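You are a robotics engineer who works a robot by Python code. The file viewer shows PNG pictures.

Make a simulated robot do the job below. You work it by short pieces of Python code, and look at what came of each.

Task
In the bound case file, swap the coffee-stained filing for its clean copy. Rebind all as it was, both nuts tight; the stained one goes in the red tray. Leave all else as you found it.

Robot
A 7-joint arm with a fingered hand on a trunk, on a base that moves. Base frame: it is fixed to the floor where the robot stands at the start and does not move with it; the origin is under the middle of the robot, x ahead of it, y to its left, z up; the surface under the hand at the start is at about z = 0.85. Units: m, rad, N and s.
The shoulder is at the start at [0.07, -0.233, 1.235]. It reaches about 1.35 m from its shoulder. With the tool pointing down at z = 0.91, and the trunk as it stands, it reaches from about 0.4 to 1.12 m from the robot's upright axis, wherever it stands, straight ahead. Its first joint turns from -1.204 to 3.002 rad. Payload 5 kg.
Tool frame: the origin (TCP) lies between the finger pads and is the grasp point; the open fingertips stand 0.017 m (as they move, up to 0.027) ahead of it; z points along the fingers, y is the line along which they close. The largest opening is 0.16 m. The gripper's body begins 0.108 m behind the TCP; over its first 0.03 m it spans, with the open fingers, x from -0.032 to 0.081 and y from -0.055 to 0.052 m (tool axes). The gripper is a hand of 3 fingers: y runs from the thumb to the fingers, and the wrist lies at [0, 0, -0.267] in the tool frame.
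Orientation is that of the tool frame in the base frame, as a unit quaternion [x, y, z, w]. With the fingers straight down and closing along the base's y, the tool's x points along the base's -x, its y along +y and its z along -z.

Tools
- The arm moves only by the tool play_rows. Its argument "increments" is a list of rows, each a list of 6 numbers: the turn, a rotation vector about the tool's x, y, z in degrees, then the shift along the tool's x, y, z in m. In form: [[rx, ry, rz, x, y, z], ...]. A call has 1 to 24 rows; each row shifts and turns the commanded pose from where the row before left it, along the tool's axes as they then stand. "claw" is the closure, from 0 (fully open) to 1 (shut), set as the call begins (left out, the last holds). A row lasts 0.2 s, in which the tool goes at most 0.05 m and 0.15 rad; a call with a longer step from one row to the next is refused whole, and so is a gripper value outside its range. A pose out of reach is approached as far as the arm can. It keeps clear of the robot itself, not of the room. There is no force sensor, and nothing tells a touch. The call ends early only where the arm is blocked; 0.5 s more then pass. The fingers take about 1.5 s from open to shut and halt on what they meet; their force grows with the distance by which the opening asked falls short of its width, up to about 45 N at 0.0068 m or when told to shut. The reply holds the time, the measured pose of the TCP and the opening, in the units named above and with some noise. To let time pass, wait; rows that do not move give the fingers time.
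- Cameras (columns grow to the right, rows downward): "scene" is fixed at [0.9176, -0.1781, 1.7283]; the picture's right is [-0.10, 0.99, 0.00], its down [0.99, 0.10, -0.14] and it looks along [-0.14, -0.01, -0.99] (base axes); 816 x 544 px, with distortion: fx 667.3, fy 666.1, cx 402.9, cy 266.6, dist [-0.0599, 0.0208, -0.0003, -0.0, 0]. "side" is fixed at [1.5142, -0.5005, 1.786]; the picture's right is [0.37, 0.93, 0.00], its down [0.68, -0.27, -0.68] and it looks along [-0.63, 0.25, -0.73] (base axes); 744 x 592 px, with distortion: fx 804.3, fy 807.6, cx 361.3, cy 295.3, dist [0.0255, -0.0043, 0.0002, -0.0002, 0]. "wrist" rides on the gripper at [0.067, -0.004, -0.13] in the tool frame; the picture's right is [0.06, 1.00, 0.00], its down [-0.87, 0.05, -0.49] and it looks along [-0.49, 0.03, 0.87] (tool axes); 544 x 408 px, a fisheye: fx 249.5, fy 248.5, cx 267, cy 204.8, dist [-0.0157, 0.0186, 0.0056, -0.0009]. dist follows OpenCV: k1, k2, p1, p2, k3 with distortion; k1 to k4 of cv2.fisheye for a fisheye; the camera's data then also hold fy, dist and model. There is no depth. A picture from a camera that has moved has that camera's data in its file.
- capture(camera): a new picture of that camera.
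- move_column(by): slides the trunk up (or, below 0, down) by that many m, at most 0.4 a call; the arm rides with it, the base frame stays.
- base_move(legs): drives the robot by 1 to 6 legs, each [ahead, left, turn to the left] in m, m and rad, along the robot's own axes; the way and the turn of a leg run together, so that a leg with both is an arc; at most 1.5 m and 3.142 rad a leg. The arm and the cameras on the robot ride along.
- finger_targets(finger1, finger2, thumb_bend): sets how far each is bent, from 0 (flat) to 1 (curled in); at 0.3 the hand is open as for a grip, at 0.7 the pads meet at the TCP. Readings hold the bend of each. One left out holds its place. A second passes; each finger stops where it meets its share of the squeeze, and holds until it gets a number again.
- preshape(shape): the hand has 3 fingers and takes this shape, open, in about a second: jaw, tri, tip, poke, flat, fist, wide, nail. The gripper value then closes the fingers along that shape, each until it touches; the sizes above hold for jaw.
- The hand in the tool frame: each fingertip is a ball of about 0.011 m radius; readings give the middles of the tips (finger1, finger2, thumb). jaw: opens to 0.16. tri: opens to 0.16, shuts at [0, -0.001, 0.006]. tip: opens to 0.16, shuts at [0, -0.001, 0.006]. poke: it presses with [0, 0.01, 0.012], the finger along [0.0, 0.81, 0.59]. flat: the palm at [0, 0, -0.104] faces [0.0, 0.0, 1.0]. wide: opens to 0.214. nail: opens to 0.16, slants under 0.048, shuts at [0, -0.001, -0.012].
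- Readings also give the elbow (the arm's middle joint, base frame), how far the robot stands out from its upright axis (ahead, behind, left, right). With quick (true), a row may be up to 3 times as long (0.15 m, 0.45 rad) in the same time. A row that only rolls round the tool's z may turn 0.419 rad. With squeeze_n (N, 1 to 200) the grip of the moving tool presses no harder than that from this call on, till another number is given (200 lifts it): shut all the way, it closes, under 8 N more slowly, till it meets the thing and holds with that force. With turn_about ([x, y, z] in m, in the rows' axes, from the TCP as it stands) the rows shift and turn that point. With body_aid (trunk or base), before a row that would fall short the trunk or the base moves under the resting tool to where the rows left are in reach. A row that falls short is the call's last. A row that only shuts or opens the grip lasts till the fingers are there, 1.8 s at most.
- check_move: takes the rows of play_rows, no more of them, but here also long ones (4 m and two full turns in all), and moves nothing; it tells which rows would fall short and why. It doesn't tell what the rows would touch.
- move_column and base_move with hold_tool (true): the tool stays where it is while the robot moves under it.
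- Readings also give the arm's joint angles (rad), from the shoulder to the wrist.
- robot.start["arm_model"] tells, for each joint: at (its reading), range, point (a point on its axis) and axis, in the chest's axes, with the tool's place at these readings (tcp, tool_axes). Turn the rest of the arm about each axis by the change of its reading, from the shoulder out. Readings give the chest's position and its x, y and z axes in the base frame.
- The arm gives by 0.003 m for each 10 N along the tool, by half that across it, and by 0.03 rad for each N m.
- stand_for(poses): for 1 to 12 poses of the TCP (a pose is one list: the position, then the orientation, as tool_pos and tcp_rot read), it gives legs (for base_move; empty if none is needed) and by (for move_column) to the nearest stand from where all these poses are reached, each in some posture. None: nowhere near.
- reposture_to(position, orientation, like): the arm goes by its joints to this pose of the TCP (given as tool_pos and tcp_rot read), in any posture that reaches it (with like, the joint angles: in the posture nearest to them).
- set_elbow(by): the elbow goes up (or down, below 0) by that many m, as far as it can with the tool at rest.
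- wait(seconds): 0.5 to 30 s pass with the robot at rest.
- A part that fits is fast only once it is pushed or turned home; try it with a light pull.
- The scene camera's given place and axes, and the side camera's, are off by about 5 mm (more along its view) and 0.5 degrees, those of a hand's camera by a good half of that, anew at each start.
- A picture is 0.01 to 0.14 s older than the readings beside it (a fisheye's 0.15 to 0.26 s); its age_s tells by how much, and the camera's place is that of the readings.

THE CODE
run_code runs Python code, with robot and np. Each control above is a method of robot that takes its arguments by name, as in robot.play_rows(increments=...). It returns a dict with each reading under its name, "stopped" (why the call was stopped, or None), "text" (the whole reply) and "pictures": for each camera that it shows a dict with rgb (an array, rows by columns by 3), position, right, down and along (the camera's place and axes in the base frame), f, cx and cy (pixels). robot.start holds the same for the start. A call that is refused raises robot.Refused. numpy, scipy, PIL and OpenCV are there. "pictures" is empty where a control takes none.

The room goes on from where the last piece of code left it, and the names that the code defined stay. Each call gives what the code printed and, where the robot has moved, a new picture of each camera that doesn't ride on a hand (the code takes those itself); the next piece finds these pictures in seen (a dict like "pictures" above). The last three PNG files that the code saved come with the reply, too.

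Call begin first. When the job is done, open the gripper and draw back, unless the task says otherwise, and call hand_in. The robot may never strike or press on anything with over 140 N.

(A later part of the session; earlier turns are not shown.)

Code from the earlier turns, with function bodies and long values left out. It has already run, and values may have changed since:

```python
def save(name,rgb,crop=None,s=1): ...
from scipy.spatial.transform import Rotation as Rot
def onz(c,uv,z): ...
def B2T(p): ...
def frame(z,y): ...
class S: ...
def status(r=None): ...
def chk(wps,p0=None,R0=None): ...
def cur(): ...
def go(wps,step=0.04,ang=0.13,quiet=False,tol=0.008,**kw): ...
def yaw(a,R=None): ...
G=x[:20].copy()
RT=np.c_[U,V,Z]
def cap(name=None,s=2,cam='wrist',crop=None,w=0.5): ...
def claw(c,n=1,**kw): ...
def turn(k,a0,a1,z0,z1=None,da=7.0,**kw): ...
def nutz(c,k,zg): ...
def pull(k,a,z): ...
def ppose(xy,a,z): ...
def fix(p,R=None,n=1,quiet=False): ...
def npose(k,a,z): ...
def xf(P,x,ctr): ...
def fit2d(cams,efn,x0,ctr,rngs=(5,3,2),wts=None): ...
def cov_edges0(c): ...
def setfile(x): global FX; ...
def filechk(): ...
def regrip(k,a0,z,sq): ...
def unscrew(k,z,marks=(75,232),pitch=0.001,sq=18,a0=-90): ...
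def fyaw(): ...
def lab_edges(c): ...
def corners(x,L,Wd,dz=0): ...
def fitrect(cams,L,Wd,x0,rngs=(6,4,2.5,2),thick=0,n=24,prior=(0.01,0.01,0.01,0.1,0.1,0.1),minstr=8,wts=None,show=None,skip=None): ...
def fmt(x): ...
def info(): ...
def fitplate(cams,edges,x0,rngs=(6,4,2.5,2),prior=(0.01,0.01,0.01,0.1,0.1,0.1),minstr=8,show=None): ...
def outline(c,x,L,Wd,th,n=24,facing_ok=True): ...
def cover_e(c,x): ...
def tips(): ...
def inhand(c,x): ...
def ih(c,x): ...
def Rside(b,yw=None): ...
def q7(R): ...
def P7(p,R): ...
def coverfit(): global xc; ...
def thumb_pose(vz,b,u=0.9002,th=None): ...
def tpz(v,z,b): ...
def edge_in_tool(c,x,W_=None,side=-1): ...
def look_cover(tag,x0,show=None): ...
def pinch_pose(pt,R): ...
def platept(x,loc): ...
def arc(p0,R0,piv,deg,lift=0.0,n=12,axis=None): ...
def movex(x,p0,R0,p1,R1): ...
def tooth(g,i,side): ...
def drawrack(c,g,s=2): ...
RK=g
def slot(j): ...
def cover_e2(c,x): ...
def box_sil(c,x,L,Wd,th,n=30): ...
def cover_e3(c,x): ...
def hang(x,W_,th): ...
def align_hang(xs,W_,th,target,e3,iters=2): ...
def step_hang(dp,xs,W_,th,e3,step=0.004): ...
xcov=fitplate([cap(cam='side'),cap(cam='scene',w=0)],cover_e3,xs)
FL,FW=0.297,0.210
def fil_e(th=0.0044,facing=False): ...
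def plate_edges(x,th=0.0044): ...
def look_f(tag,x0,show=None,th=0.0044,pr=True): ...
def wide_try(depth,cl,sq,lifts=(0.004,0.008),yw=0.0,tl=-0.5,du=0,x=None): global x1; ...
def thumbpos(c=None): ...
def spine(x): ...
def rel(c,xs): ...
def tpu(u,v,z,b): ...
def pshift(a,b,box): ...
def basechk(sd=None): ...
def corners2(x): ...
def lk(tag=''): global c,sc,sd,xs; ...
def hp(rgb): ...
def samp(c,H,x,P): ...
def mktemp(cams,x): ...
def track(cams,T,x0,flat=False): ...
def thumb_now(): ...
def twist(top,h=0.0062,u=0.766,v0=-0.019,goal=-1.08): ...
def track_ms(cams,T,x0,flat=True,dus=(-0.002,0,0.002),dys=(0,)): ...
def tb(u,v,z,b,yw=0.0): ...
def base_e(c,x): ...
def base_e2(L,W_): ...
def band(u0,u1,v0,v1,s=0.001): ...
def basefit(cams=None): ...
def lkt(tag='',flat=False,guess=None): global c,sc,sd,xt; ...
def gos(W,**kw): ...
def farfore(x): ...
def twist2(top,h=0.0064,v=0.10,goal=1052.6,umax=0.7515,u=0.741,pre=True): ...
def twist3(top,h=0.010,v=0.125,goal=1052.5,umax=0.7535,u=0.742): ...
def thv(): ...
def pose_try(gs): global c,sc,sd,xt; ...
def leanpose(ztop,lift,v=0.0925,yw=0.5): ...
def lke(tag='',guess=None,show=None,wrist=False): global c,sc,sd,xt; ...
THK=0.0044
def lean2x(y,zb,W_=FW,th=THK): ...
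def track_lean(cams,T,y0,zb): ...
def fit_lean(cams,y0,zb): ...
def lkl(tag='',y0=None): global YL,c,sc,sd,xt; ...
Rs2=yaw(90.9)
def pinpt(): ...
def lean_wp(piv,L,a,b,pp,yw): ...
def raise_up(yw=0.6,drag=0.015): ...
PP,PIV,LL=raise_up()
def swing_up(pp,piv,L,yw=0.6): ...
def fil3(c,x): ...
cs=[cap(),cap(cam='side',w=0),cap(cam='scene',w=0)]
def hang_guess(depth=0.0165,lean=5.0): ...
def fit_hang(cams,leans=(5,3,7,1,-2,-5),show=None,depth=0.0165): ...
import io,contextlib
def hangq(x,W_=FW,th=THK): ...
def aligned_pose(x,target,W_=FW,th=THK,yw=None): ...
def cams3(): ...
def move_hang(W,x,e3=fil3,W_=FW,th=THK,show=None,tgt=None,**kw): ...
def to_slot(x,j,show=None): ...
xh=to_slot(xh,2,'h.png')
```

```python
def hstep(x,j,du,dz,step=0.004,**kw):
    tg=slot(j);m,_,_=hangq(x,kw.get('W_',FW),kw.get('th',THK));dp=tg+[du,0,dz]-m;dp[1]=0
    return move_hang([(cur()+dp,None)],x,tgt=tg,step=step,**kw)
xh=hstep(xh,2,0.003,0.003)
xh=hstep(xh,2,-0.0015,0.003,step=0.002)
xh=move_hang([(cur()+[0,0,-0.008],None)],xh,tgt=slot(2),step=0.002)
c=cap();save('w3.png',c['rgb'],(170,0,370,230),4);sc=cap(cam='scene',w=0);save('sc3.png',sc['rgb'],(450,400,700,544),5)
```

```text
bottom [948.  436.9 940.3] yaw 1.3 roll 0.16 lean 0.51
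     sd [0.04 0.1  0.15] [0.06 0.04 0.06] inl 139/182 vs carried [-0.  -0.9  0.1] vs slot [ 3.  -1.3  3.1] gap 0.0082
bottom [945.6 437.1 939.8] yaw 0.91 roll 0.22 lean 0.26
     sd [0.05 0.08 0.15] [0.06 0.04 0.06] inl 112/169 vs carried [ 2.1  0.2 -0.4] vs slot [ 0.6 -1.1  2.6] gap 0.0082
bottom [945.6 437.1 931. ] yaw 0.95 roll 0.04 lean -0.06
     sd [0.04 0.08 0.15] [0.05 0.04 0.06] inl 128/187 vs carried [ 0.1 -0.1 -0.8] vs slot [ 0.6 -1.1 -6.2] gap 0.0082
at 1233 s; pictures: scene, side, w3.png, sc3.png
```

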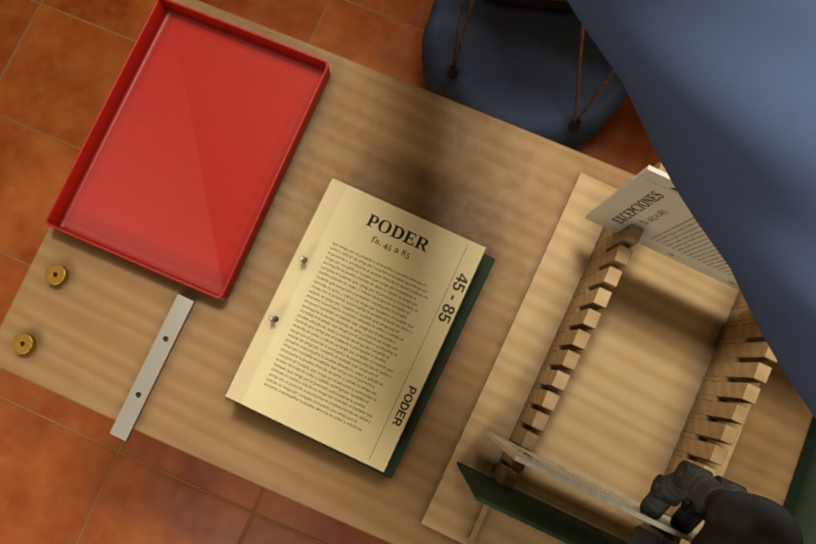

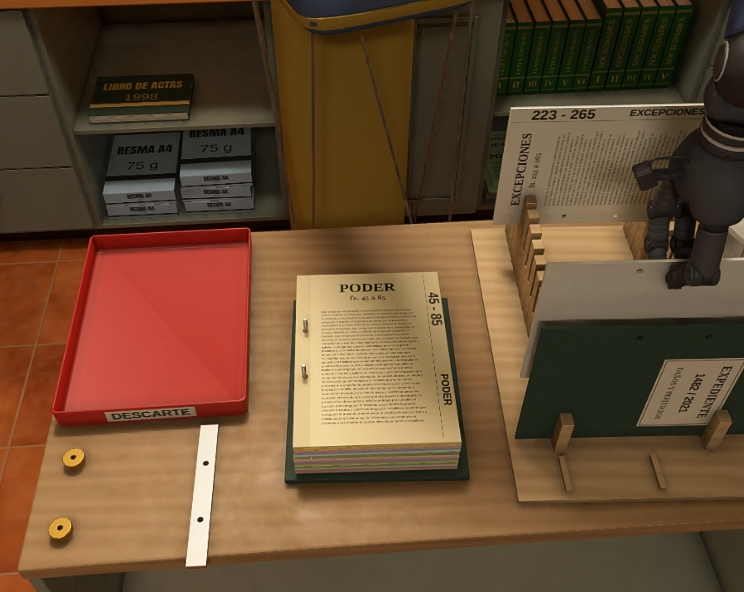

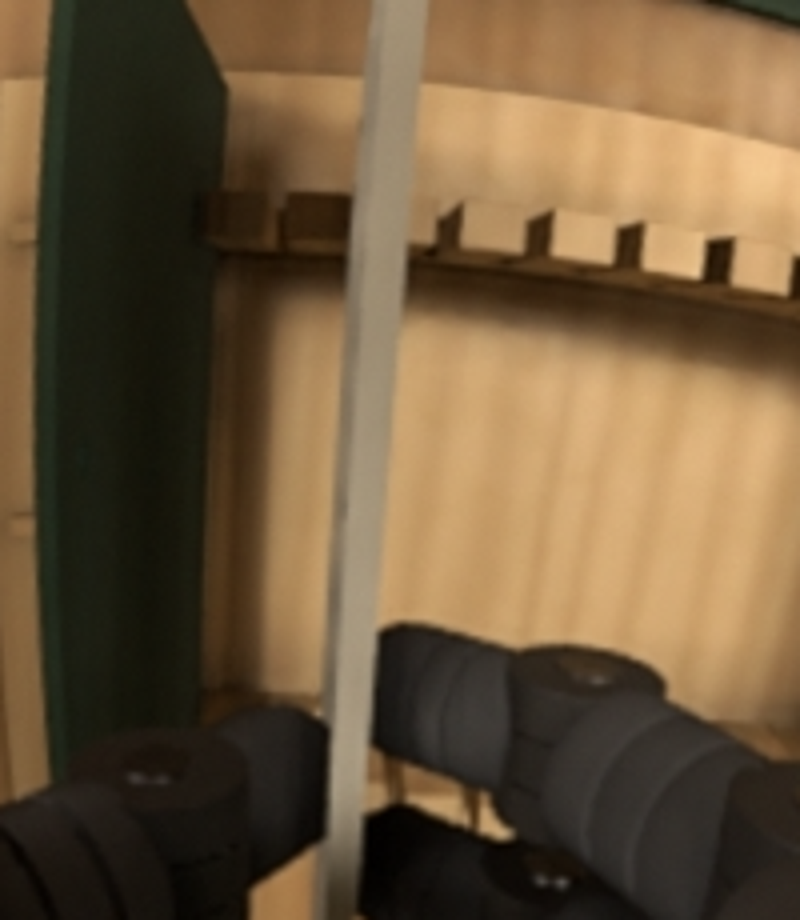

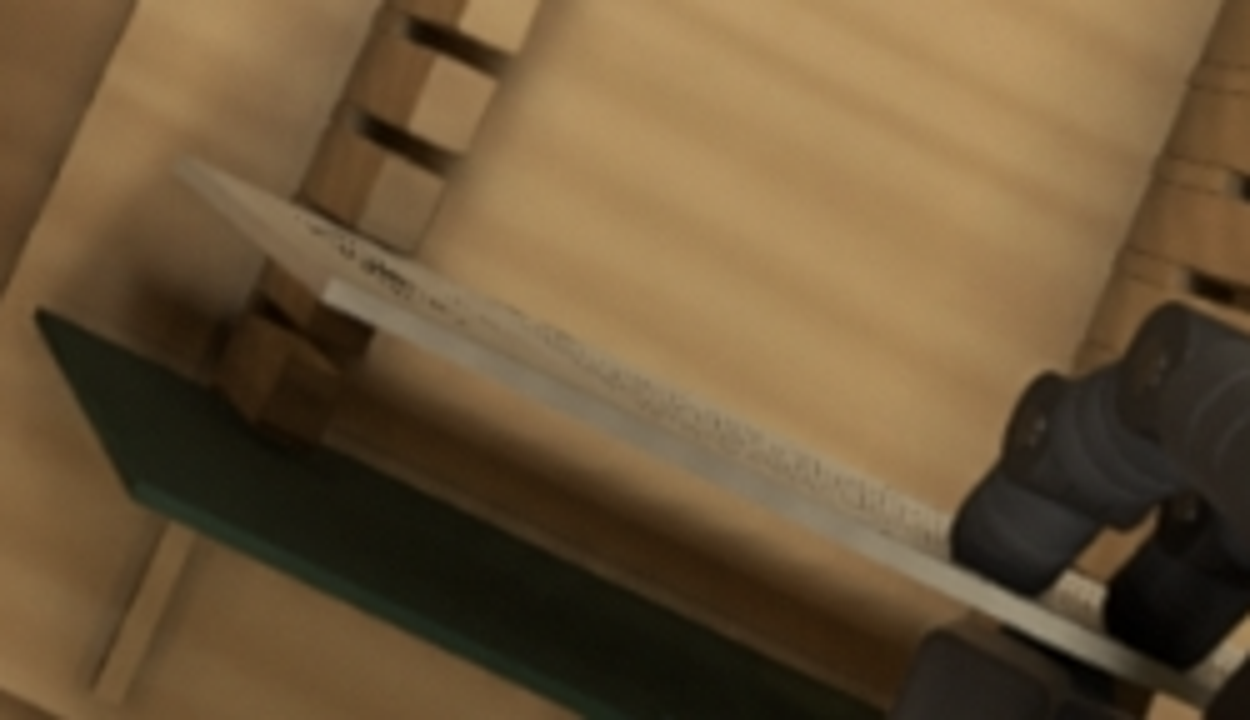

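```python
print('cover top',np.round(platept(xcov,[0,-G[3]/2,-0.0015])*1000,1),np.round(platept(xcov,[0,G[3]/2,-0.0015])*1000,1))
xh=move_hang([(cur()+[0.001,0,-0.03],None)],xh,tgt=slot(2),step=0.006)
xh=hstep(xh,2,0.0005,-0.0585,step=0.005)
PARK={}
def release_in_slot(x,key):
    p0,R0=cur(),S.R.copy();claw(0.88,3);print(tips());cs=cams3()
    x2=fitplate(cs,fil3,x,rngs=(4,3,2),prior=(0.003,0.003,0.003,0.03,0.03,0.03),minstr=6);hang(x2,FW,THK)
    go([(p0+[0,0,0.07],None)],step=0.01,quiet=True);cs=cams3()
    x3=fitplate(cs,fil3,x2,rngs=(6,4,3,2),prior=(0.003,0.003,0.003,0.03,0.03,0.03),minstr=6,show='rel.png');hang(x3,FW,THK);print(info())
    PARK[key]=dict(p=p0,R=R0,x_held=x,x=x3);return x3
xh=release_in_slot(xh,1)
```

```text
cover top [ 998.   438.3 1090.6] [997.6 438.5 866.5]
bottom [944.9 438.  901.2] yaw 1.07 roll 0.35 lean 0.17
     sd [0.04 0.08 0.14] [0.05 0.04 0.06] inl 150/189 vs carried [-1.8  0.9  0.2] vs slot [ -0.2  -0.2 -36. ] gap 0.0081
bottom [943.4 437.8 878.6] yaw 0.98 roll 0.19 lean 0.97
     sd [0.03 0.08 0.14] [0.05 0.03 0.05] inl 175/205 vs carried [-2.1 -0.2 -0.1] vs slot [ -1.6  -0.4 -58.6] gap 0.0072
[[14.8, 20.6, 5.7], [-15.0, 18.8, 5.6], [0.1, -21.5, 5.2]]
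bottom [944.9 437.8 878.1] yaw 0.72 roll 0.2 lean -0.01
bottom [943.8 437.6 877.8] yaw 0.92 roll 0.11 lean 0.17
sd [0.04 0.08 0.13] [0.05 0.03 0.05] inl 162/190
at 1242 s; pictures: scene, side
```

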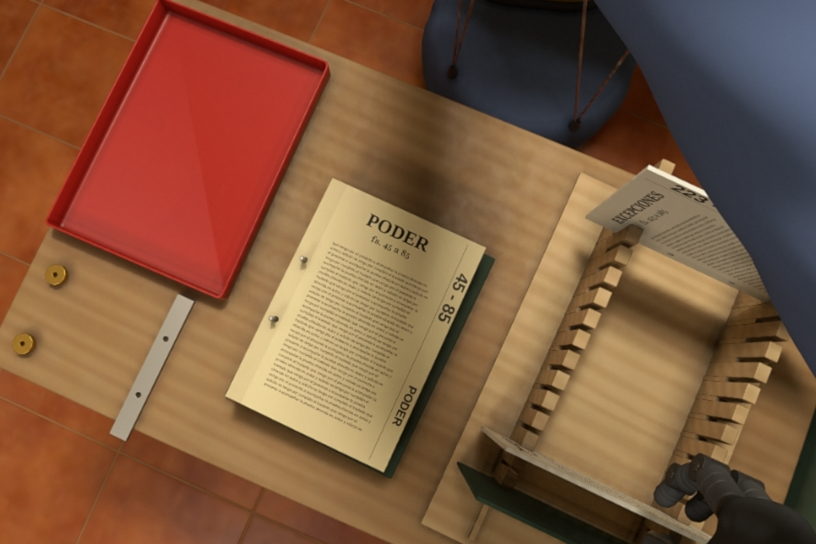

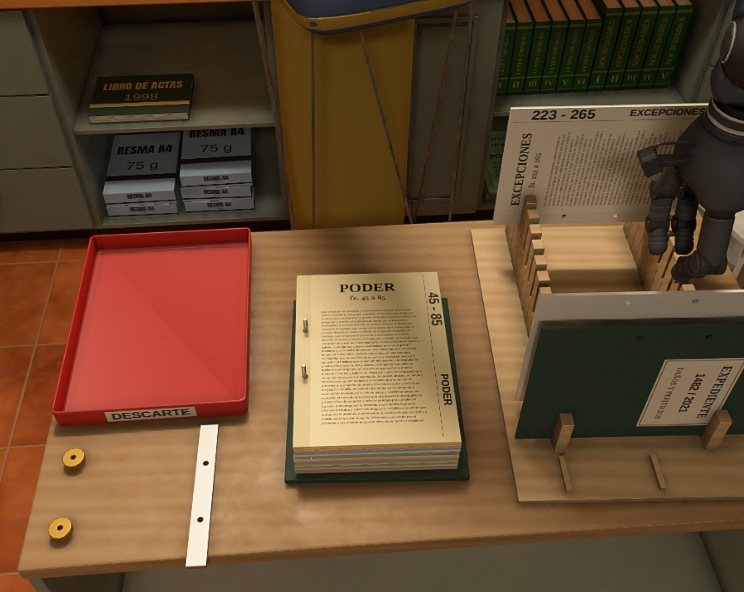

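```python
gos([(np.array([0.93,0.40,1.20]),Rs2),(np.array([0.85,0.12,1.20]),yaw(45)),(np.array([0.72,0.0,1.15]),Rside(50,0))],step=0.035,quiet=True)
Rcl=Rot.from_rotvec([0,0,RK[2]]).as_matrix()@np.array([[0,0,1],[1,0,0],[0,1,0]],float)
xc=np.r_[slot(13)+[0.0022,0,-0.06+0.105],Rot.from_matrix(Rcl).as_rotvec()]
sd=cap(cam='side');sc=cap(cam='scene',w=0)
xc=fitplate([sd,sc],fil3,xc,rngs=(8,5,3,2),minstr=6,show='c.png');print(info(),fmt(xc));hang(xc,FW,THK)
XC0=xc.copy()
YZ=Rot.from_rotvec([0,0,RK[2]]).as_matrix()
def Rroll(a): return YZ@frame((0,1,0),(np.sin(np.radians(a)),0,np.cos(np.radians(a))))
pc=xc[:3]+[-0.002,-0.1485+0.075,0]
for a0,a1 in ((-90,90),(90,-90),(-90,-270)):
    W=[(np.array([0.66,0.12,1.12]),Rroll(0)),(np.array([0.66,0.2,1.08]),Rroll(a0)),(pc,Rroll(a0)),(pc+[0,0,0.14],Rroll(a0))]+[(pc+[0,0,0.14],Rroll(a)) for a in np.linspace(a0,a1,5)[1:]]+[(pc,Rroll(a1)),(pc+[0,-0.15,0],Rroll(a1))]
    print(a0,a1);chk(W)
status()
```

```text
sd [0.11 0.07 0.15] [0.06 0.04 0.04] inl 163/166 pos [ 661.4  434.1 1048.5] rot [68.84 70.1  70.06]
bottom [659.1 434.1 943.5] yaw 1.07 roll 0.03 lean 0.06
-90 90
every row is in reach
fingertips at the last pose, as now bent (base frame): [[0.712, -0.041, 1.065], [0.712, -0.039, 1.035], [0.672, -0.027, 1.051]]
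90 -90
every row is in reach
fingertips at the last pose, as now bent (base frame): [[0.675, -0.027, 1.036], [0.676, -0.026, 1.066], [0.714, -0.042, 1.05]]
-90 -270
would fall short: row 9, 10, 11 (row 9: joint 3, 7 at its end (1 is at the shoulder); short by 0.0 m and 0.332 rad; another posture of the arm reaches the last pose; with body_aid the robot looks for a place from which the rows are in reach)
fingertips at the last pose, as now bent (base frame): [[0.712, -0.041, 1.065], [0.712, -0.039, 1.035], [0.672, -0.027, 1.051]]
t 1247.3 T [ 0.7198 -0.0008  1.1536] err mm [-0.2 -0.8  3.6] deg [0.28 0.3  0.07] gap 0.0199 q [2.185, 1.482, -2.025, 2.255, -0.988, 0.394, 1.304] stop None
at 1247 s; pictures: scene, side, c.png
```

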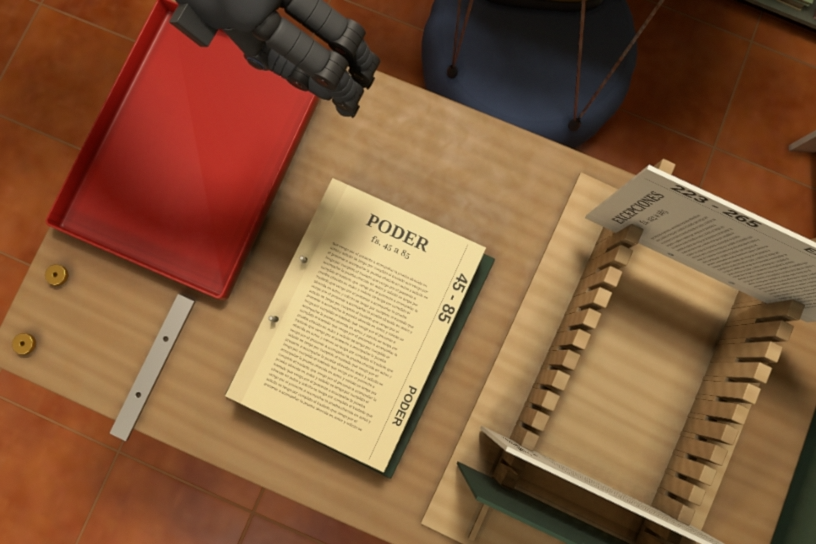

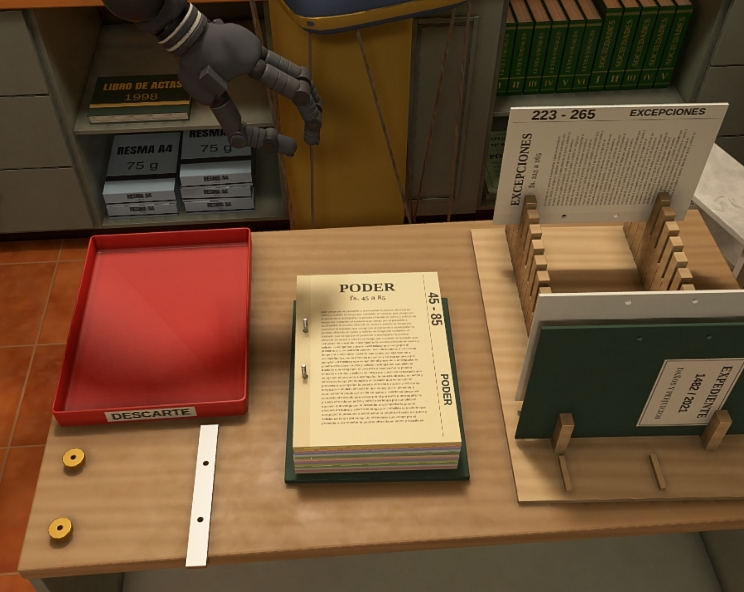

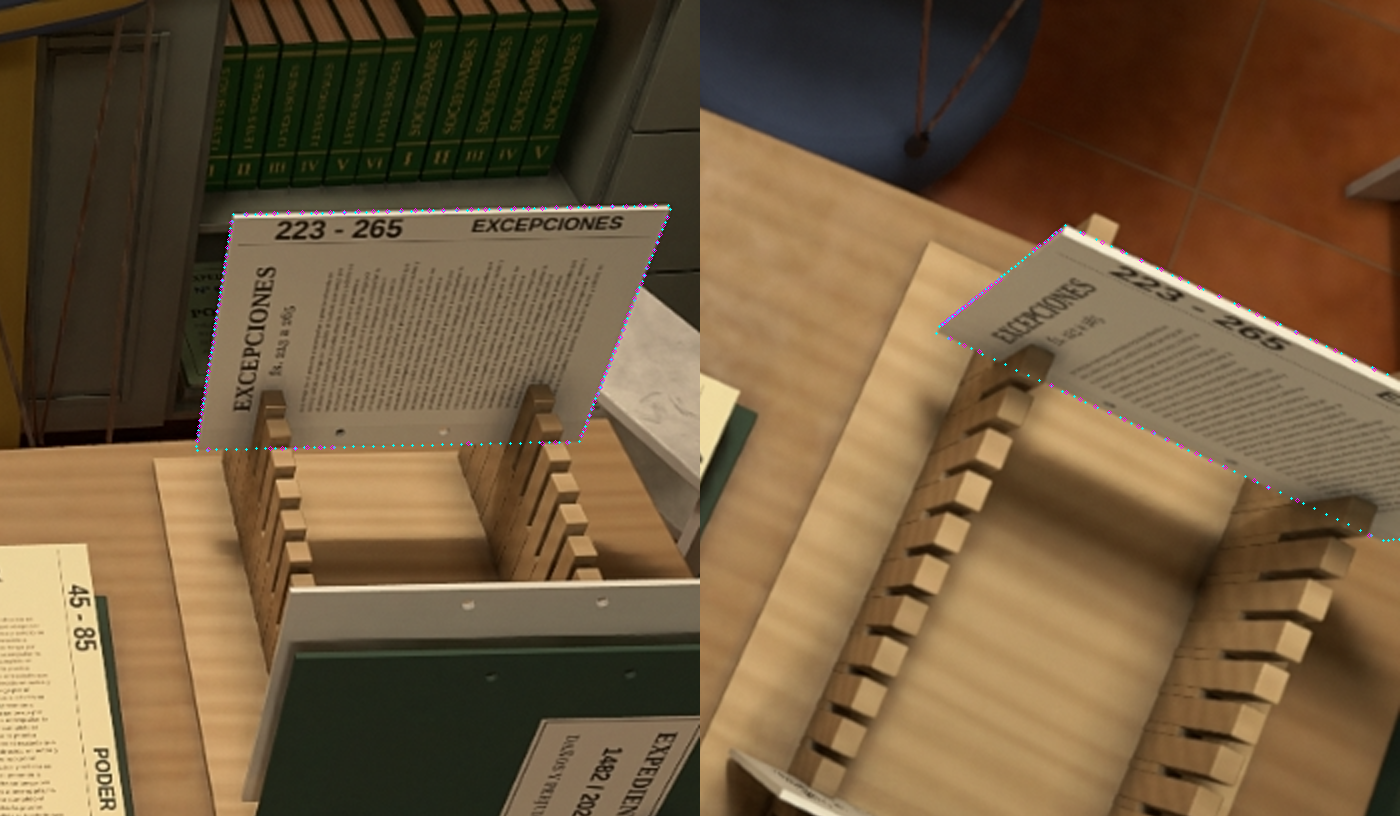

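```python
for uv in ((667,163),(668,167)):
    print(np.round(B2T(onz(sc,np.array(uv,float),1.02))*1000,1),np.round(B2T(onz(sc,np.array(uv,float),1.014))*1000,1))
RX=lambda a:Rot.from_rotvec([np.radians(a),0,0]).as_matrix()
def side_pose(x,depth,a,comp=-3.5):
    R=Rroll(a)@RX(comp);s=-1 if platept(x,[-0.1,0,0])[1]<platept(x,[0.1,0,0])[1] else 1
    pt=platept(x,[s*(FL/2-depth),0,-THK/2]);return pt-B2T(R@np.array([0,-0.001,0.005])),R
claw(0.8,1)
pg,Rg=side_pose(xc,0.082,-90)
gos([(np.array([0.68,0.08,1.14]),Rroll(-30)@RX(20)),(pg+[0.002,-0.17,0.04],Rg),(pg+[0.0015,-0.11,0],Rg)],step=0.03,quiet=True)
fix(pg+[0.0015,-0.11,0],Rg,n=2);status()
c=cap('w.png')
```

```text
[ 589.1  332.1 1020. ] [ 586.3  333.5 1014. ]
[ 592.8  334.9 1020. ] [ 590.1  336.3 1014. ]
fix cmd [ 661.3  252.5 1048.5] err [0.55 1.09 1.12] [-0.18 -0.09  0.04] gap 0.0324 tips [[14.9, 26.2, 6.0], [-14.4, 25.8, 6.4], [-0.2, -28.8, 5.2]]
t 1255.1 T [0.6619 0.2527 1.0481] err mm [ 0.6  0.2 -0.4] deg [-0.18  0.02 -0.05] gap 0.0324 q [1.447, 1.136, -2.149, 2.173, 0.417, 0.319, -0.445] stop None
at 1256 s; pictures: scene, side, w.png
```

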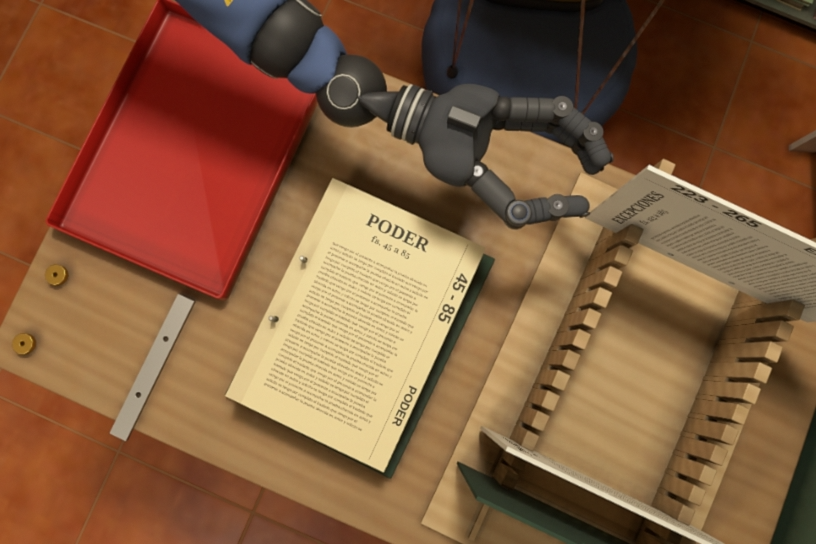

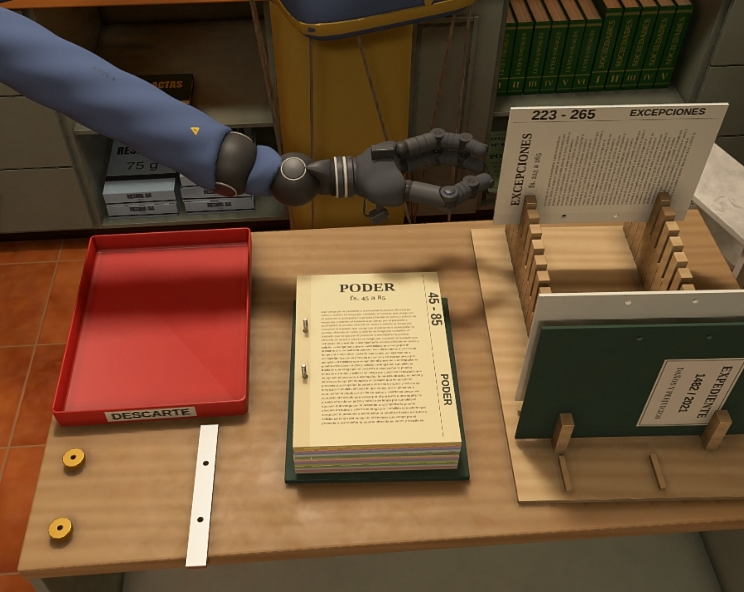

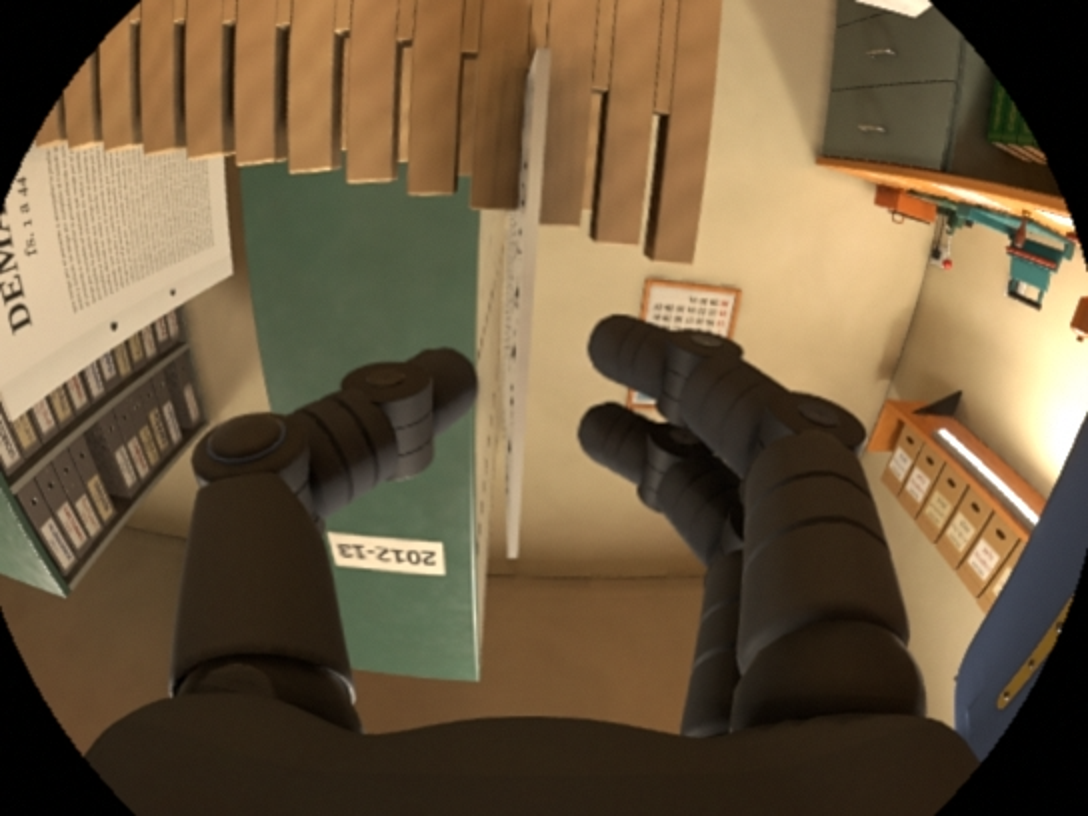

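```python
pg2=pg+[0,0,0.006]
go([(pg2+[0.0015,-0.10,0],Rg),(pg2,Rg)],step=0.01,quiet=True);status()
claw(1,4,squeeze_n=45);print(tips(),S.last['finger_gap'])
def look_c(x,tag='',rngs=(5,3,2),show=None,prior=(0.005,0.005,0.005,0.05,0.05,0.05)):
    global c,sd,sc
    c=cap();sd=cap(cam='side',w=0);sc=cap(cam='scene',w=0)
    x=fitplate([sd,sc],fil3,x,rngs=rngs,minstr=6,prior=prior,show=show);print(tag,info()[-8:],end=' ');hang(x,FW,THK);return x
xc=look_c(xc,'closed')
go([(cur()+[0,0,0.010],None)],step=0.003,quiet=True);xc=look_c(xc+np.r_[0,0,0.008,0,0,0],'lift',rngs=(7,4,2),show='c.png');print(tips())
```

```text
t 1258.6 T [0.662  0.3635 1.0531] err mm [ 2.2  1.  -1.4] deg [ 0.02  0.18 -0.17] gap 0.0324 q [1.401, 0.927, -2.082, 2.114, 0.456, 0.159, -0.417] stop None
[[16.3, 8.2, 6.3], [-15.1, 8.1, 6.4], [0.2, -12.4, 3.8]] 0.0008
closed  157/164 bottom [659.2 433.  943.6] yaw 1.02 roll 0.04 lean 0.82
lift  158/169 bottom [659.7 426.7 951.2] yaw 1.12 roll -2.08 lean 0.57
[[14.9, 8.2, 5.2], [-15.1, 8.1, 6.4], [0.2, -12.4, 3.8]]
at 1263 s; pictures: scene, side, c.png
```

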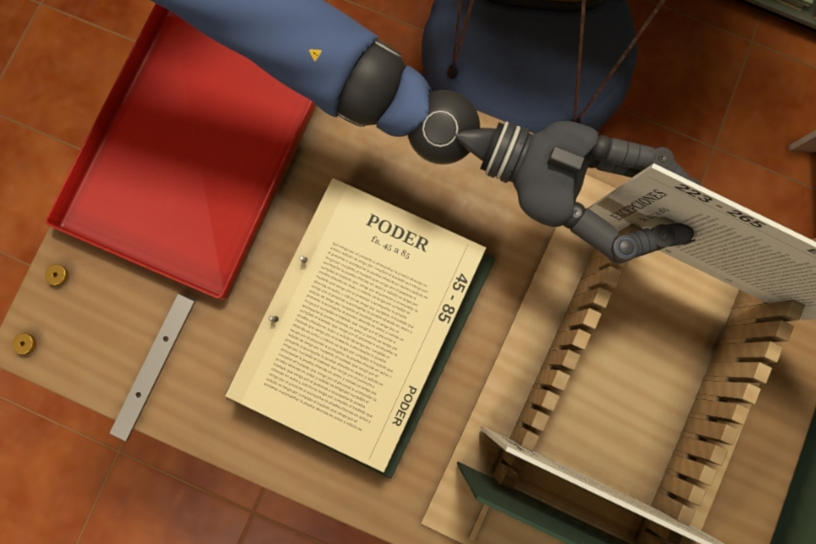

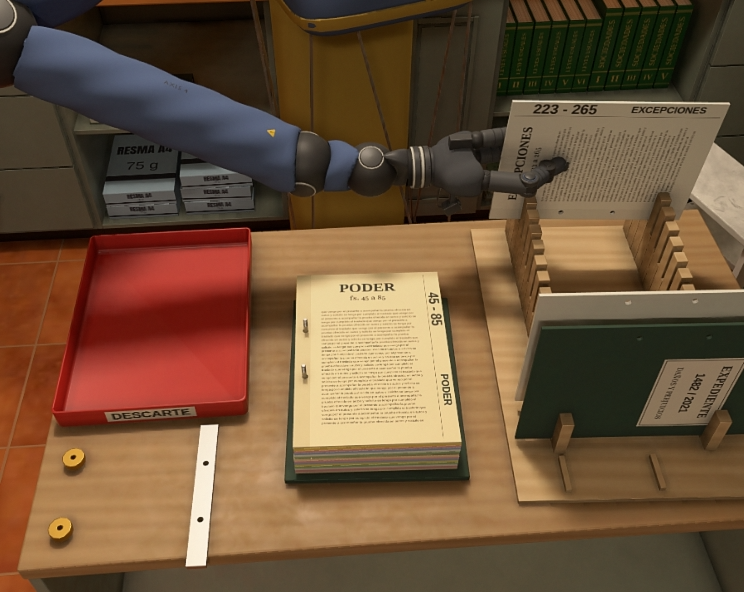

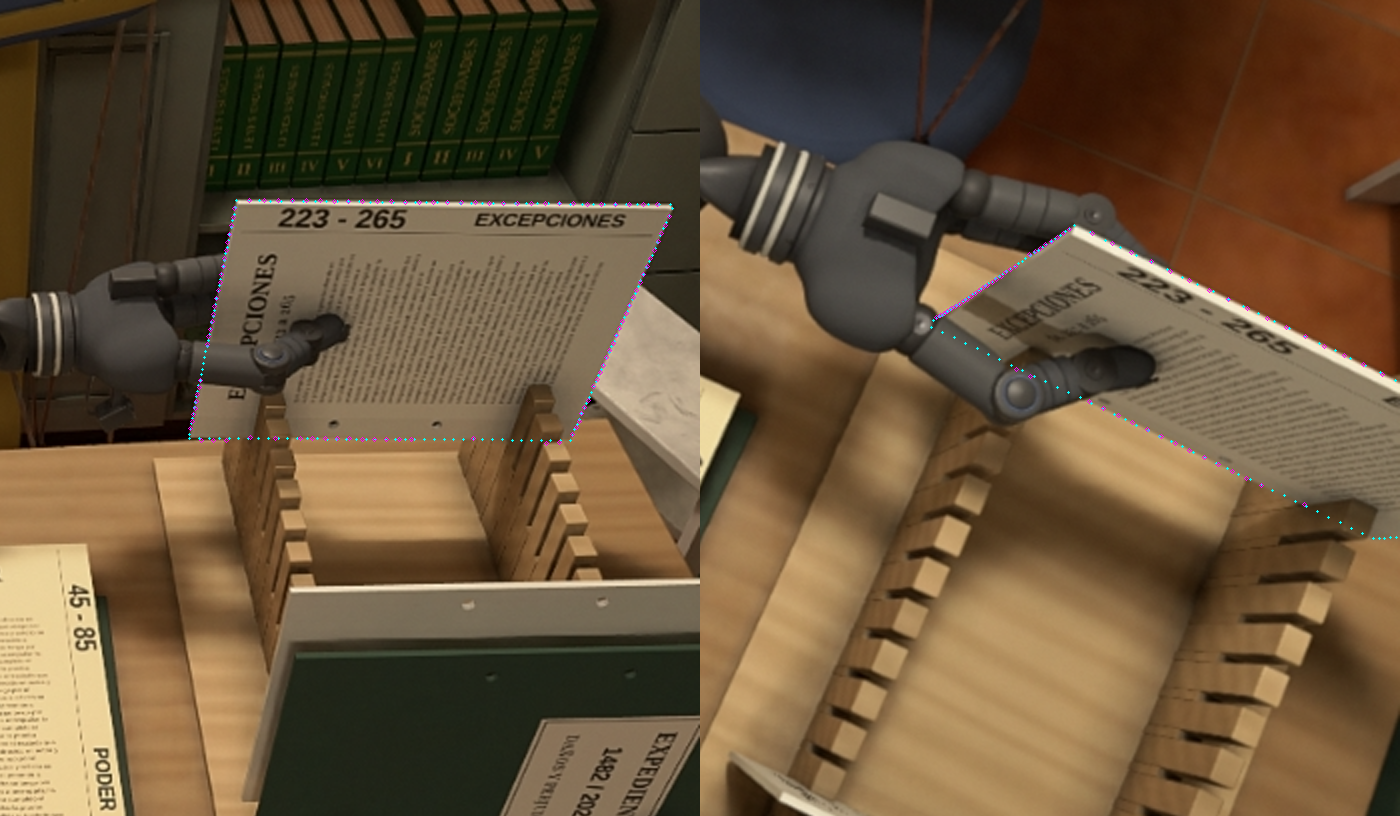

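```python
S.last=robot.wait(seconds=3);xc=look_c(xc,'wait')
go([(cur()+[0,0,0.025],None)],step=0.006,quiet=True);xc=look_c(xc+np.r_[0,0,0.025,0,0,0],'lift',rngs=(7,4,2))
S.last=robot.wait(seconds=3);xc=look_c(xc,'wait');print(tips(),ih(c,xc))
```

```text
wait  158/170 bottom [659.6 426.7 951.1] yaw 1.09 roll -2.07 lean 0.64
lift  168/176 bottom [659.9 427.6 976.8] yaw 1.04 roll -2.0 lean 0.53
wait  168/175 bottom [659.8 427.6 976.8] yaw 0.98 roll -1.97 lean 0.6
[[14.9, 8.2, 5.2], [-15.1, 8.1, 6.4], [0.2, -12.4, 3.8]] inhand [ 8.7 -6.7 68.9] [-66.41  68.15  72.88]
at 1272 s; pictures: scene, side
```

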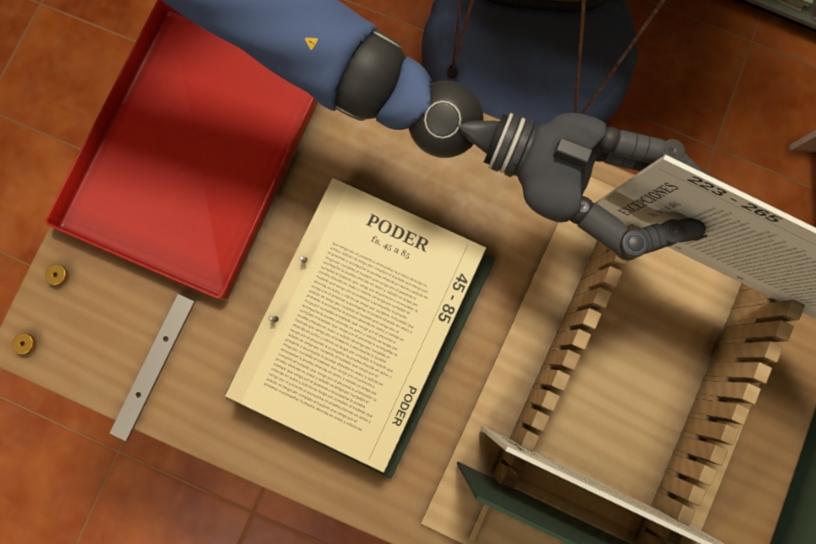

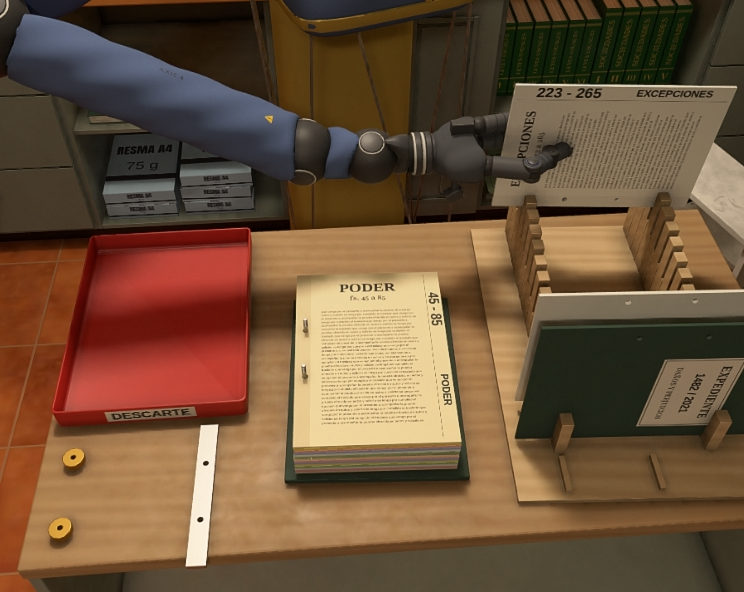

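```python
pa,Ra=cur(),S.R.copy();pr=np.r_[0.70,pa[1],1.20]
gos([(np.r_[pa[:2],1.15],None),(pr,None)],step=0.012,quiet=True)
gos([(pr,Rroll(a)@RX(-3.5)) for a in (-60,-30,0)],ang=0.07,quiet=True)
xg=movex(xc,pa,Ra,cur(),S.R);c=cap();print(tips())
gos([(pr,Rroll(a)@RX(-3.5)) for a in (30,60,90)],ang=0.07,quiet=True);print(tips())
xg=movex(xc,pa,Ra,cur(),S.R)
sd=cap(cam='side');sc=cap(cam='scene',w=0);best=None
pp_=cur()
for rr in (0,-4,-8):
  for yy in (0,3,-3):
    Q=Rot.from_rotvec(np.radians([rr,0,yy]));x0=np.r_[pp_+Q.apply(xg[:3]-pp_),(Q*Rot.from_rotvec(xg[3:])).as_rotvec()]
    x=fitplate([sd,sc],fil3,x0,rngs=(8,5,3,2),minstr=6,prior=(0.01,0.01,0.01,0.2,0.2,0.2))
    if best is None or S.fitinfo['inl']>best[0]: best=(S.fitinfo['inl'],x,rr,yy)
print(best[0],best[2:]);xc=look_c(best[1],'rolled',show='c.png')
```

```text
[[15.2, 8.9, 6.0], [-15.1, 8.1, 6.4], [-0.2, -11.6, 4.1]]
[[15.2, 8.9, 6.0], [-15.1, 8.1, 6.4], [-0.2, -11.6, 4.1]]
115 (0, 0)
rolled  116/127 bottom [ 691.1  429.5 1100.4] yaw 6.97 roll -0.44 lean 1.03
at 1287 s; pictures: scene, side, c.png
```

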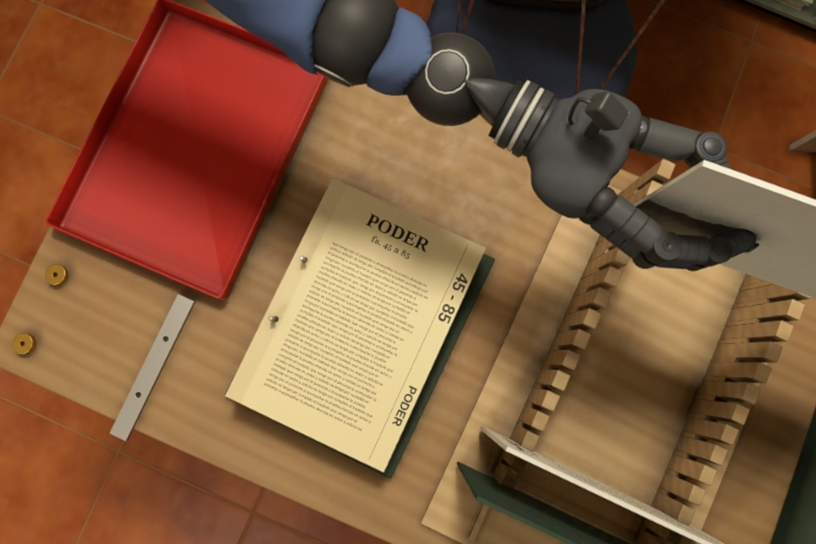

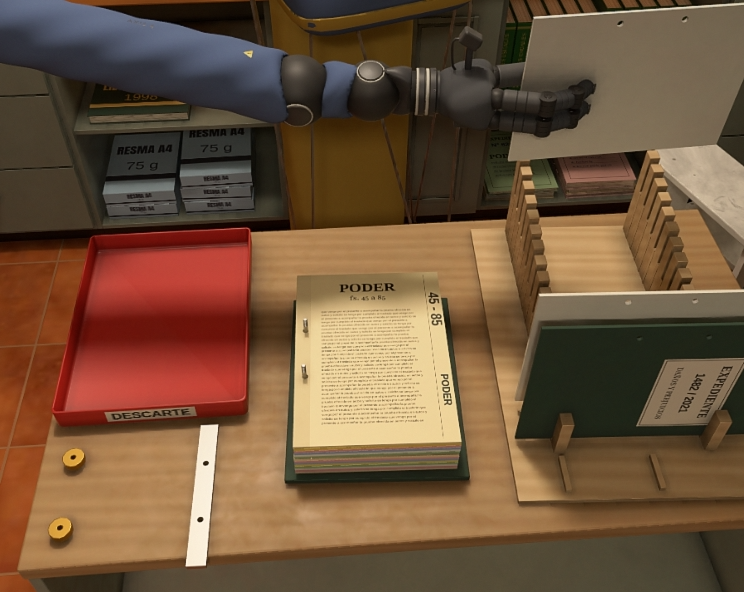

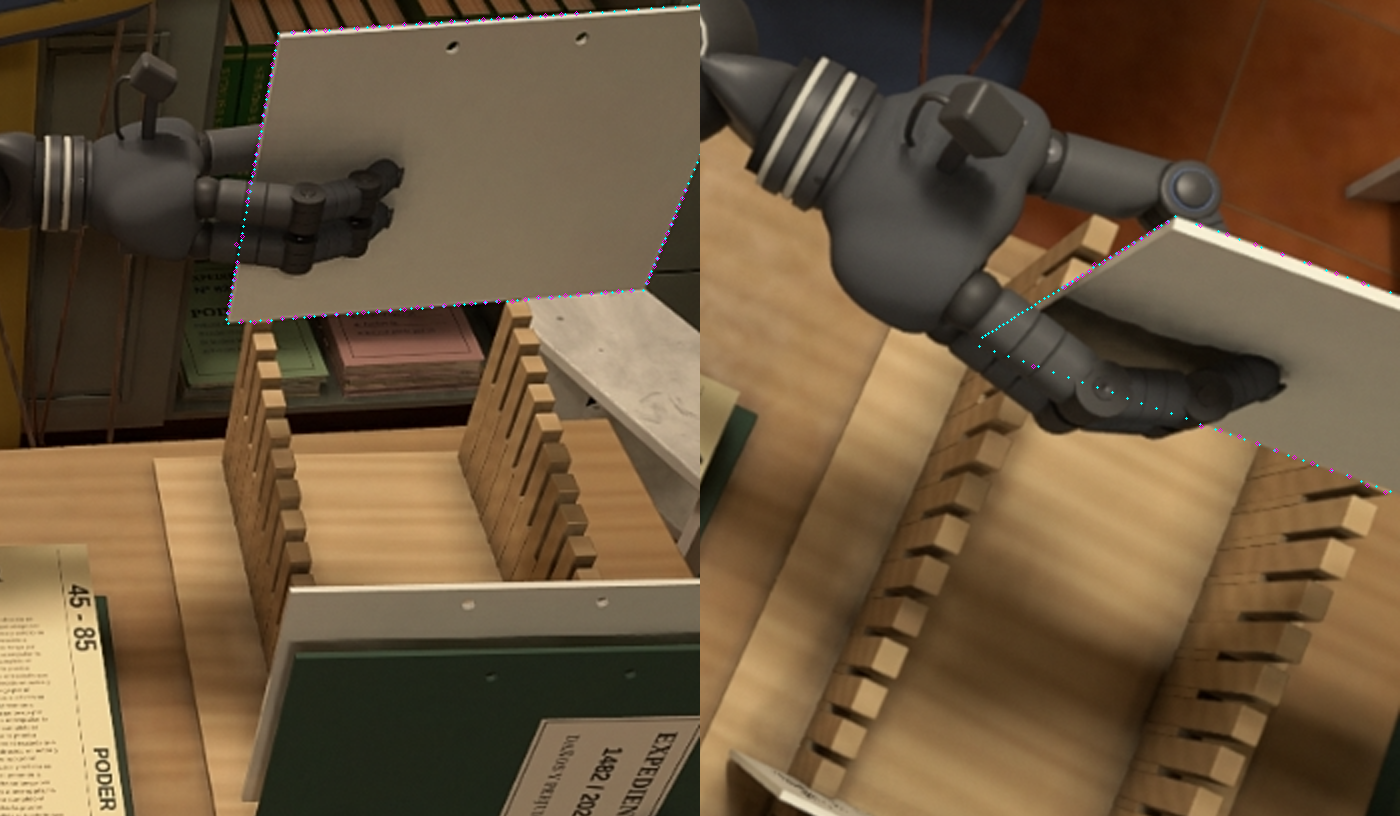

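```python
USEW=[False]
def cams3():
    cs=[cap(),cap(cam='side',w=0),cap(cam='scene',w=0)];S.cs=cs;return cs if USEW[0] else cs[1:]
tg=slot(13)
xc=move_hang([aligned_pose(xc,tg+[0.003,-0.003,0.06])],xc,tgt=tg,step=0.008,ang=0.03)
xc=move_hang([aligned_pose(xc,tg+[0.003,-0.003,0.018])],xc,tgt=tg,step=0.008,ang=0.03)
xc=move_hang([aligned_pose(xc,tg+[0.003,-0.003,0.010])],xc,tgt=tg,step=0.004,ang=0.03,show='c.png')
```

```text
bottom [ 664.1  430.5 1062.8] yaw -0.05 roll -0.39 lean 0.41
     sd [0.12 0.08 0.12] [0.03 0.06 0.05] inl 140/147 vs carried [ 1.7 -0.2  0.5] vs slot [ 4.7 -3.2 60.5] gap 0.0008
bottom [ 662.2  431.2 1020.3] yaw 0.8 roll 0.02 lean -0.15
     sd [0.11 0.08 0.13] [0.04 0.05 0.05] inl 145/160 vs carried [-0.2  0.4  0. ] vs slot [ 2.8 -2.6 18. ] gap 0.0008
bottom [ 662.3  431.8 1011.6] yaw 0.77 roll 0.09 lean -0.18
     sd [0.11 0.07 0.12] [0.03 0.05 0.05] inl 153/171 vs carried [-0.1  1.1 -0.7] vs slot [ 2.9 -1.9  9.3] gap 0.0009
at 1293 s; pictures: scene, side, c.png
```

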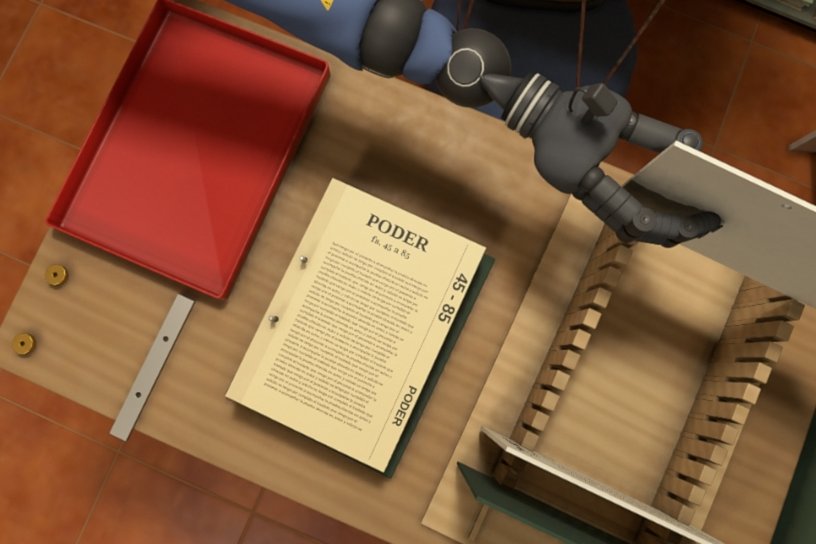

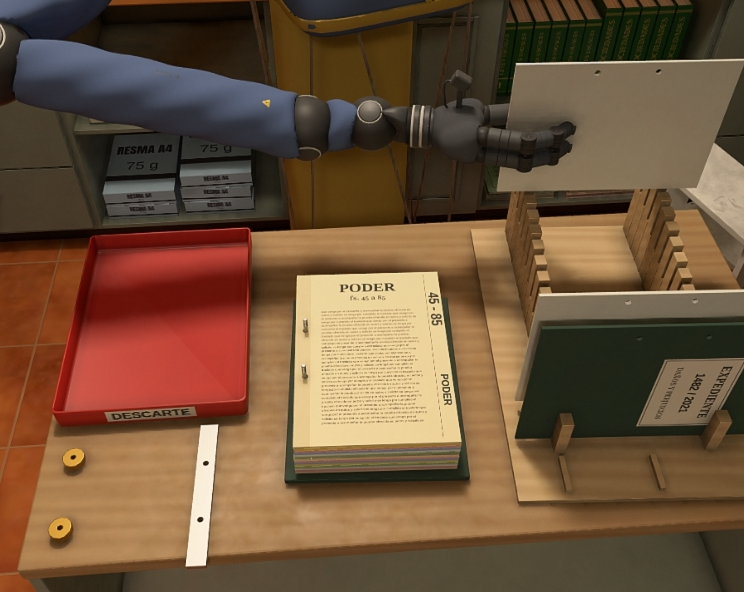

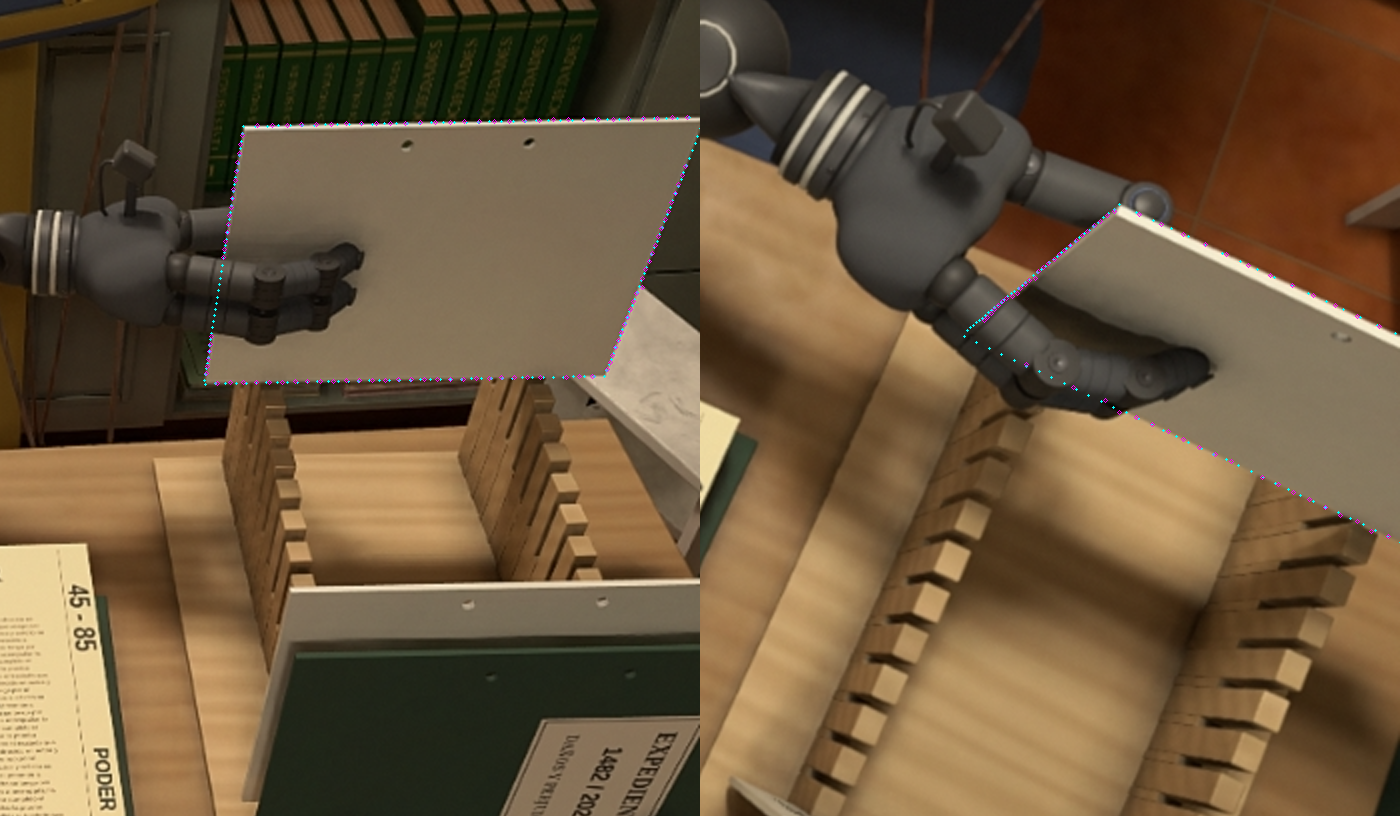

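```python
xc=hstep(xc,13,0.003,0.003)
xc=hstep(xc,13,-0.001,0.003,step=0.002)
xc=move_hang([(cur()+[0,0,-0.007],None)],xc,tgt=tg,step=0.002)
m,d,t=hangq(xc);assert m[2]-tg[2]<-0.002 and abs(d[2])<0.003
xc=move_hang([(cur()+[0.0005,0,-0.025],None)],xc,tgt=tg,step=0.005)
xc=hstep(xc,13,0.0,-0.058,step=0.005)
```

```text
bottom [ 662.6  431.2 1005.3] yaw 0.79 roll 0.08 lean -0.19
     sd [0.11 0.07 0.13] [0.04 0.05 0.05] inl 154/174 vs carried [ 0.2 -0.6 -0.1] vs slot [ 3.2 -2.5  2.9] gap 0.0009
bottom [ 658.9  431.7 1005. ] yaw 0.92 roll -0.0 lean -0.58
     sd [0.11 0.07 0.13] [0.04 0.05 0.05] inl 152/172 vs carried [ 0.5  0.5 -0.3] vs slot [-0.5 -2.1  2.7] gap 0.0009
bottom [659.4 431.6 997.3] yaw 0.67 roll -0.02 lean -0.53
     sd [0.11 0.08 0.13] [0.04 0.05 0.05] inl 148/169 vs carried [ 0.5 -0.1 -0.6] vs slot [ 0.  -2.1 -5. ] gap 0.0009
bottom [659.5 430.  972.5] yaw 0.68 roll -0.29 lean -0.25
     sd [0.11 0.08 0.14] [0.04 0.05 0.05] inl 152/170 vs carried [-0.4 -1.6  0.1] vs slot [  0.1  -3.7 -29.9] gap 0.0009
bottom [659.5 430.7 944. ] yaw 0.73 roll -0.14 lean -0.12
     sd [0.11 0.08 0.14] [0.04 0.05 0.05] inl 139/157 vs carried [ 0.1  0.7 -0.3] vs slot [  0.1  -3.  -58.3] gap 0.0008
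at 1301 s; pictures: scene, side
```

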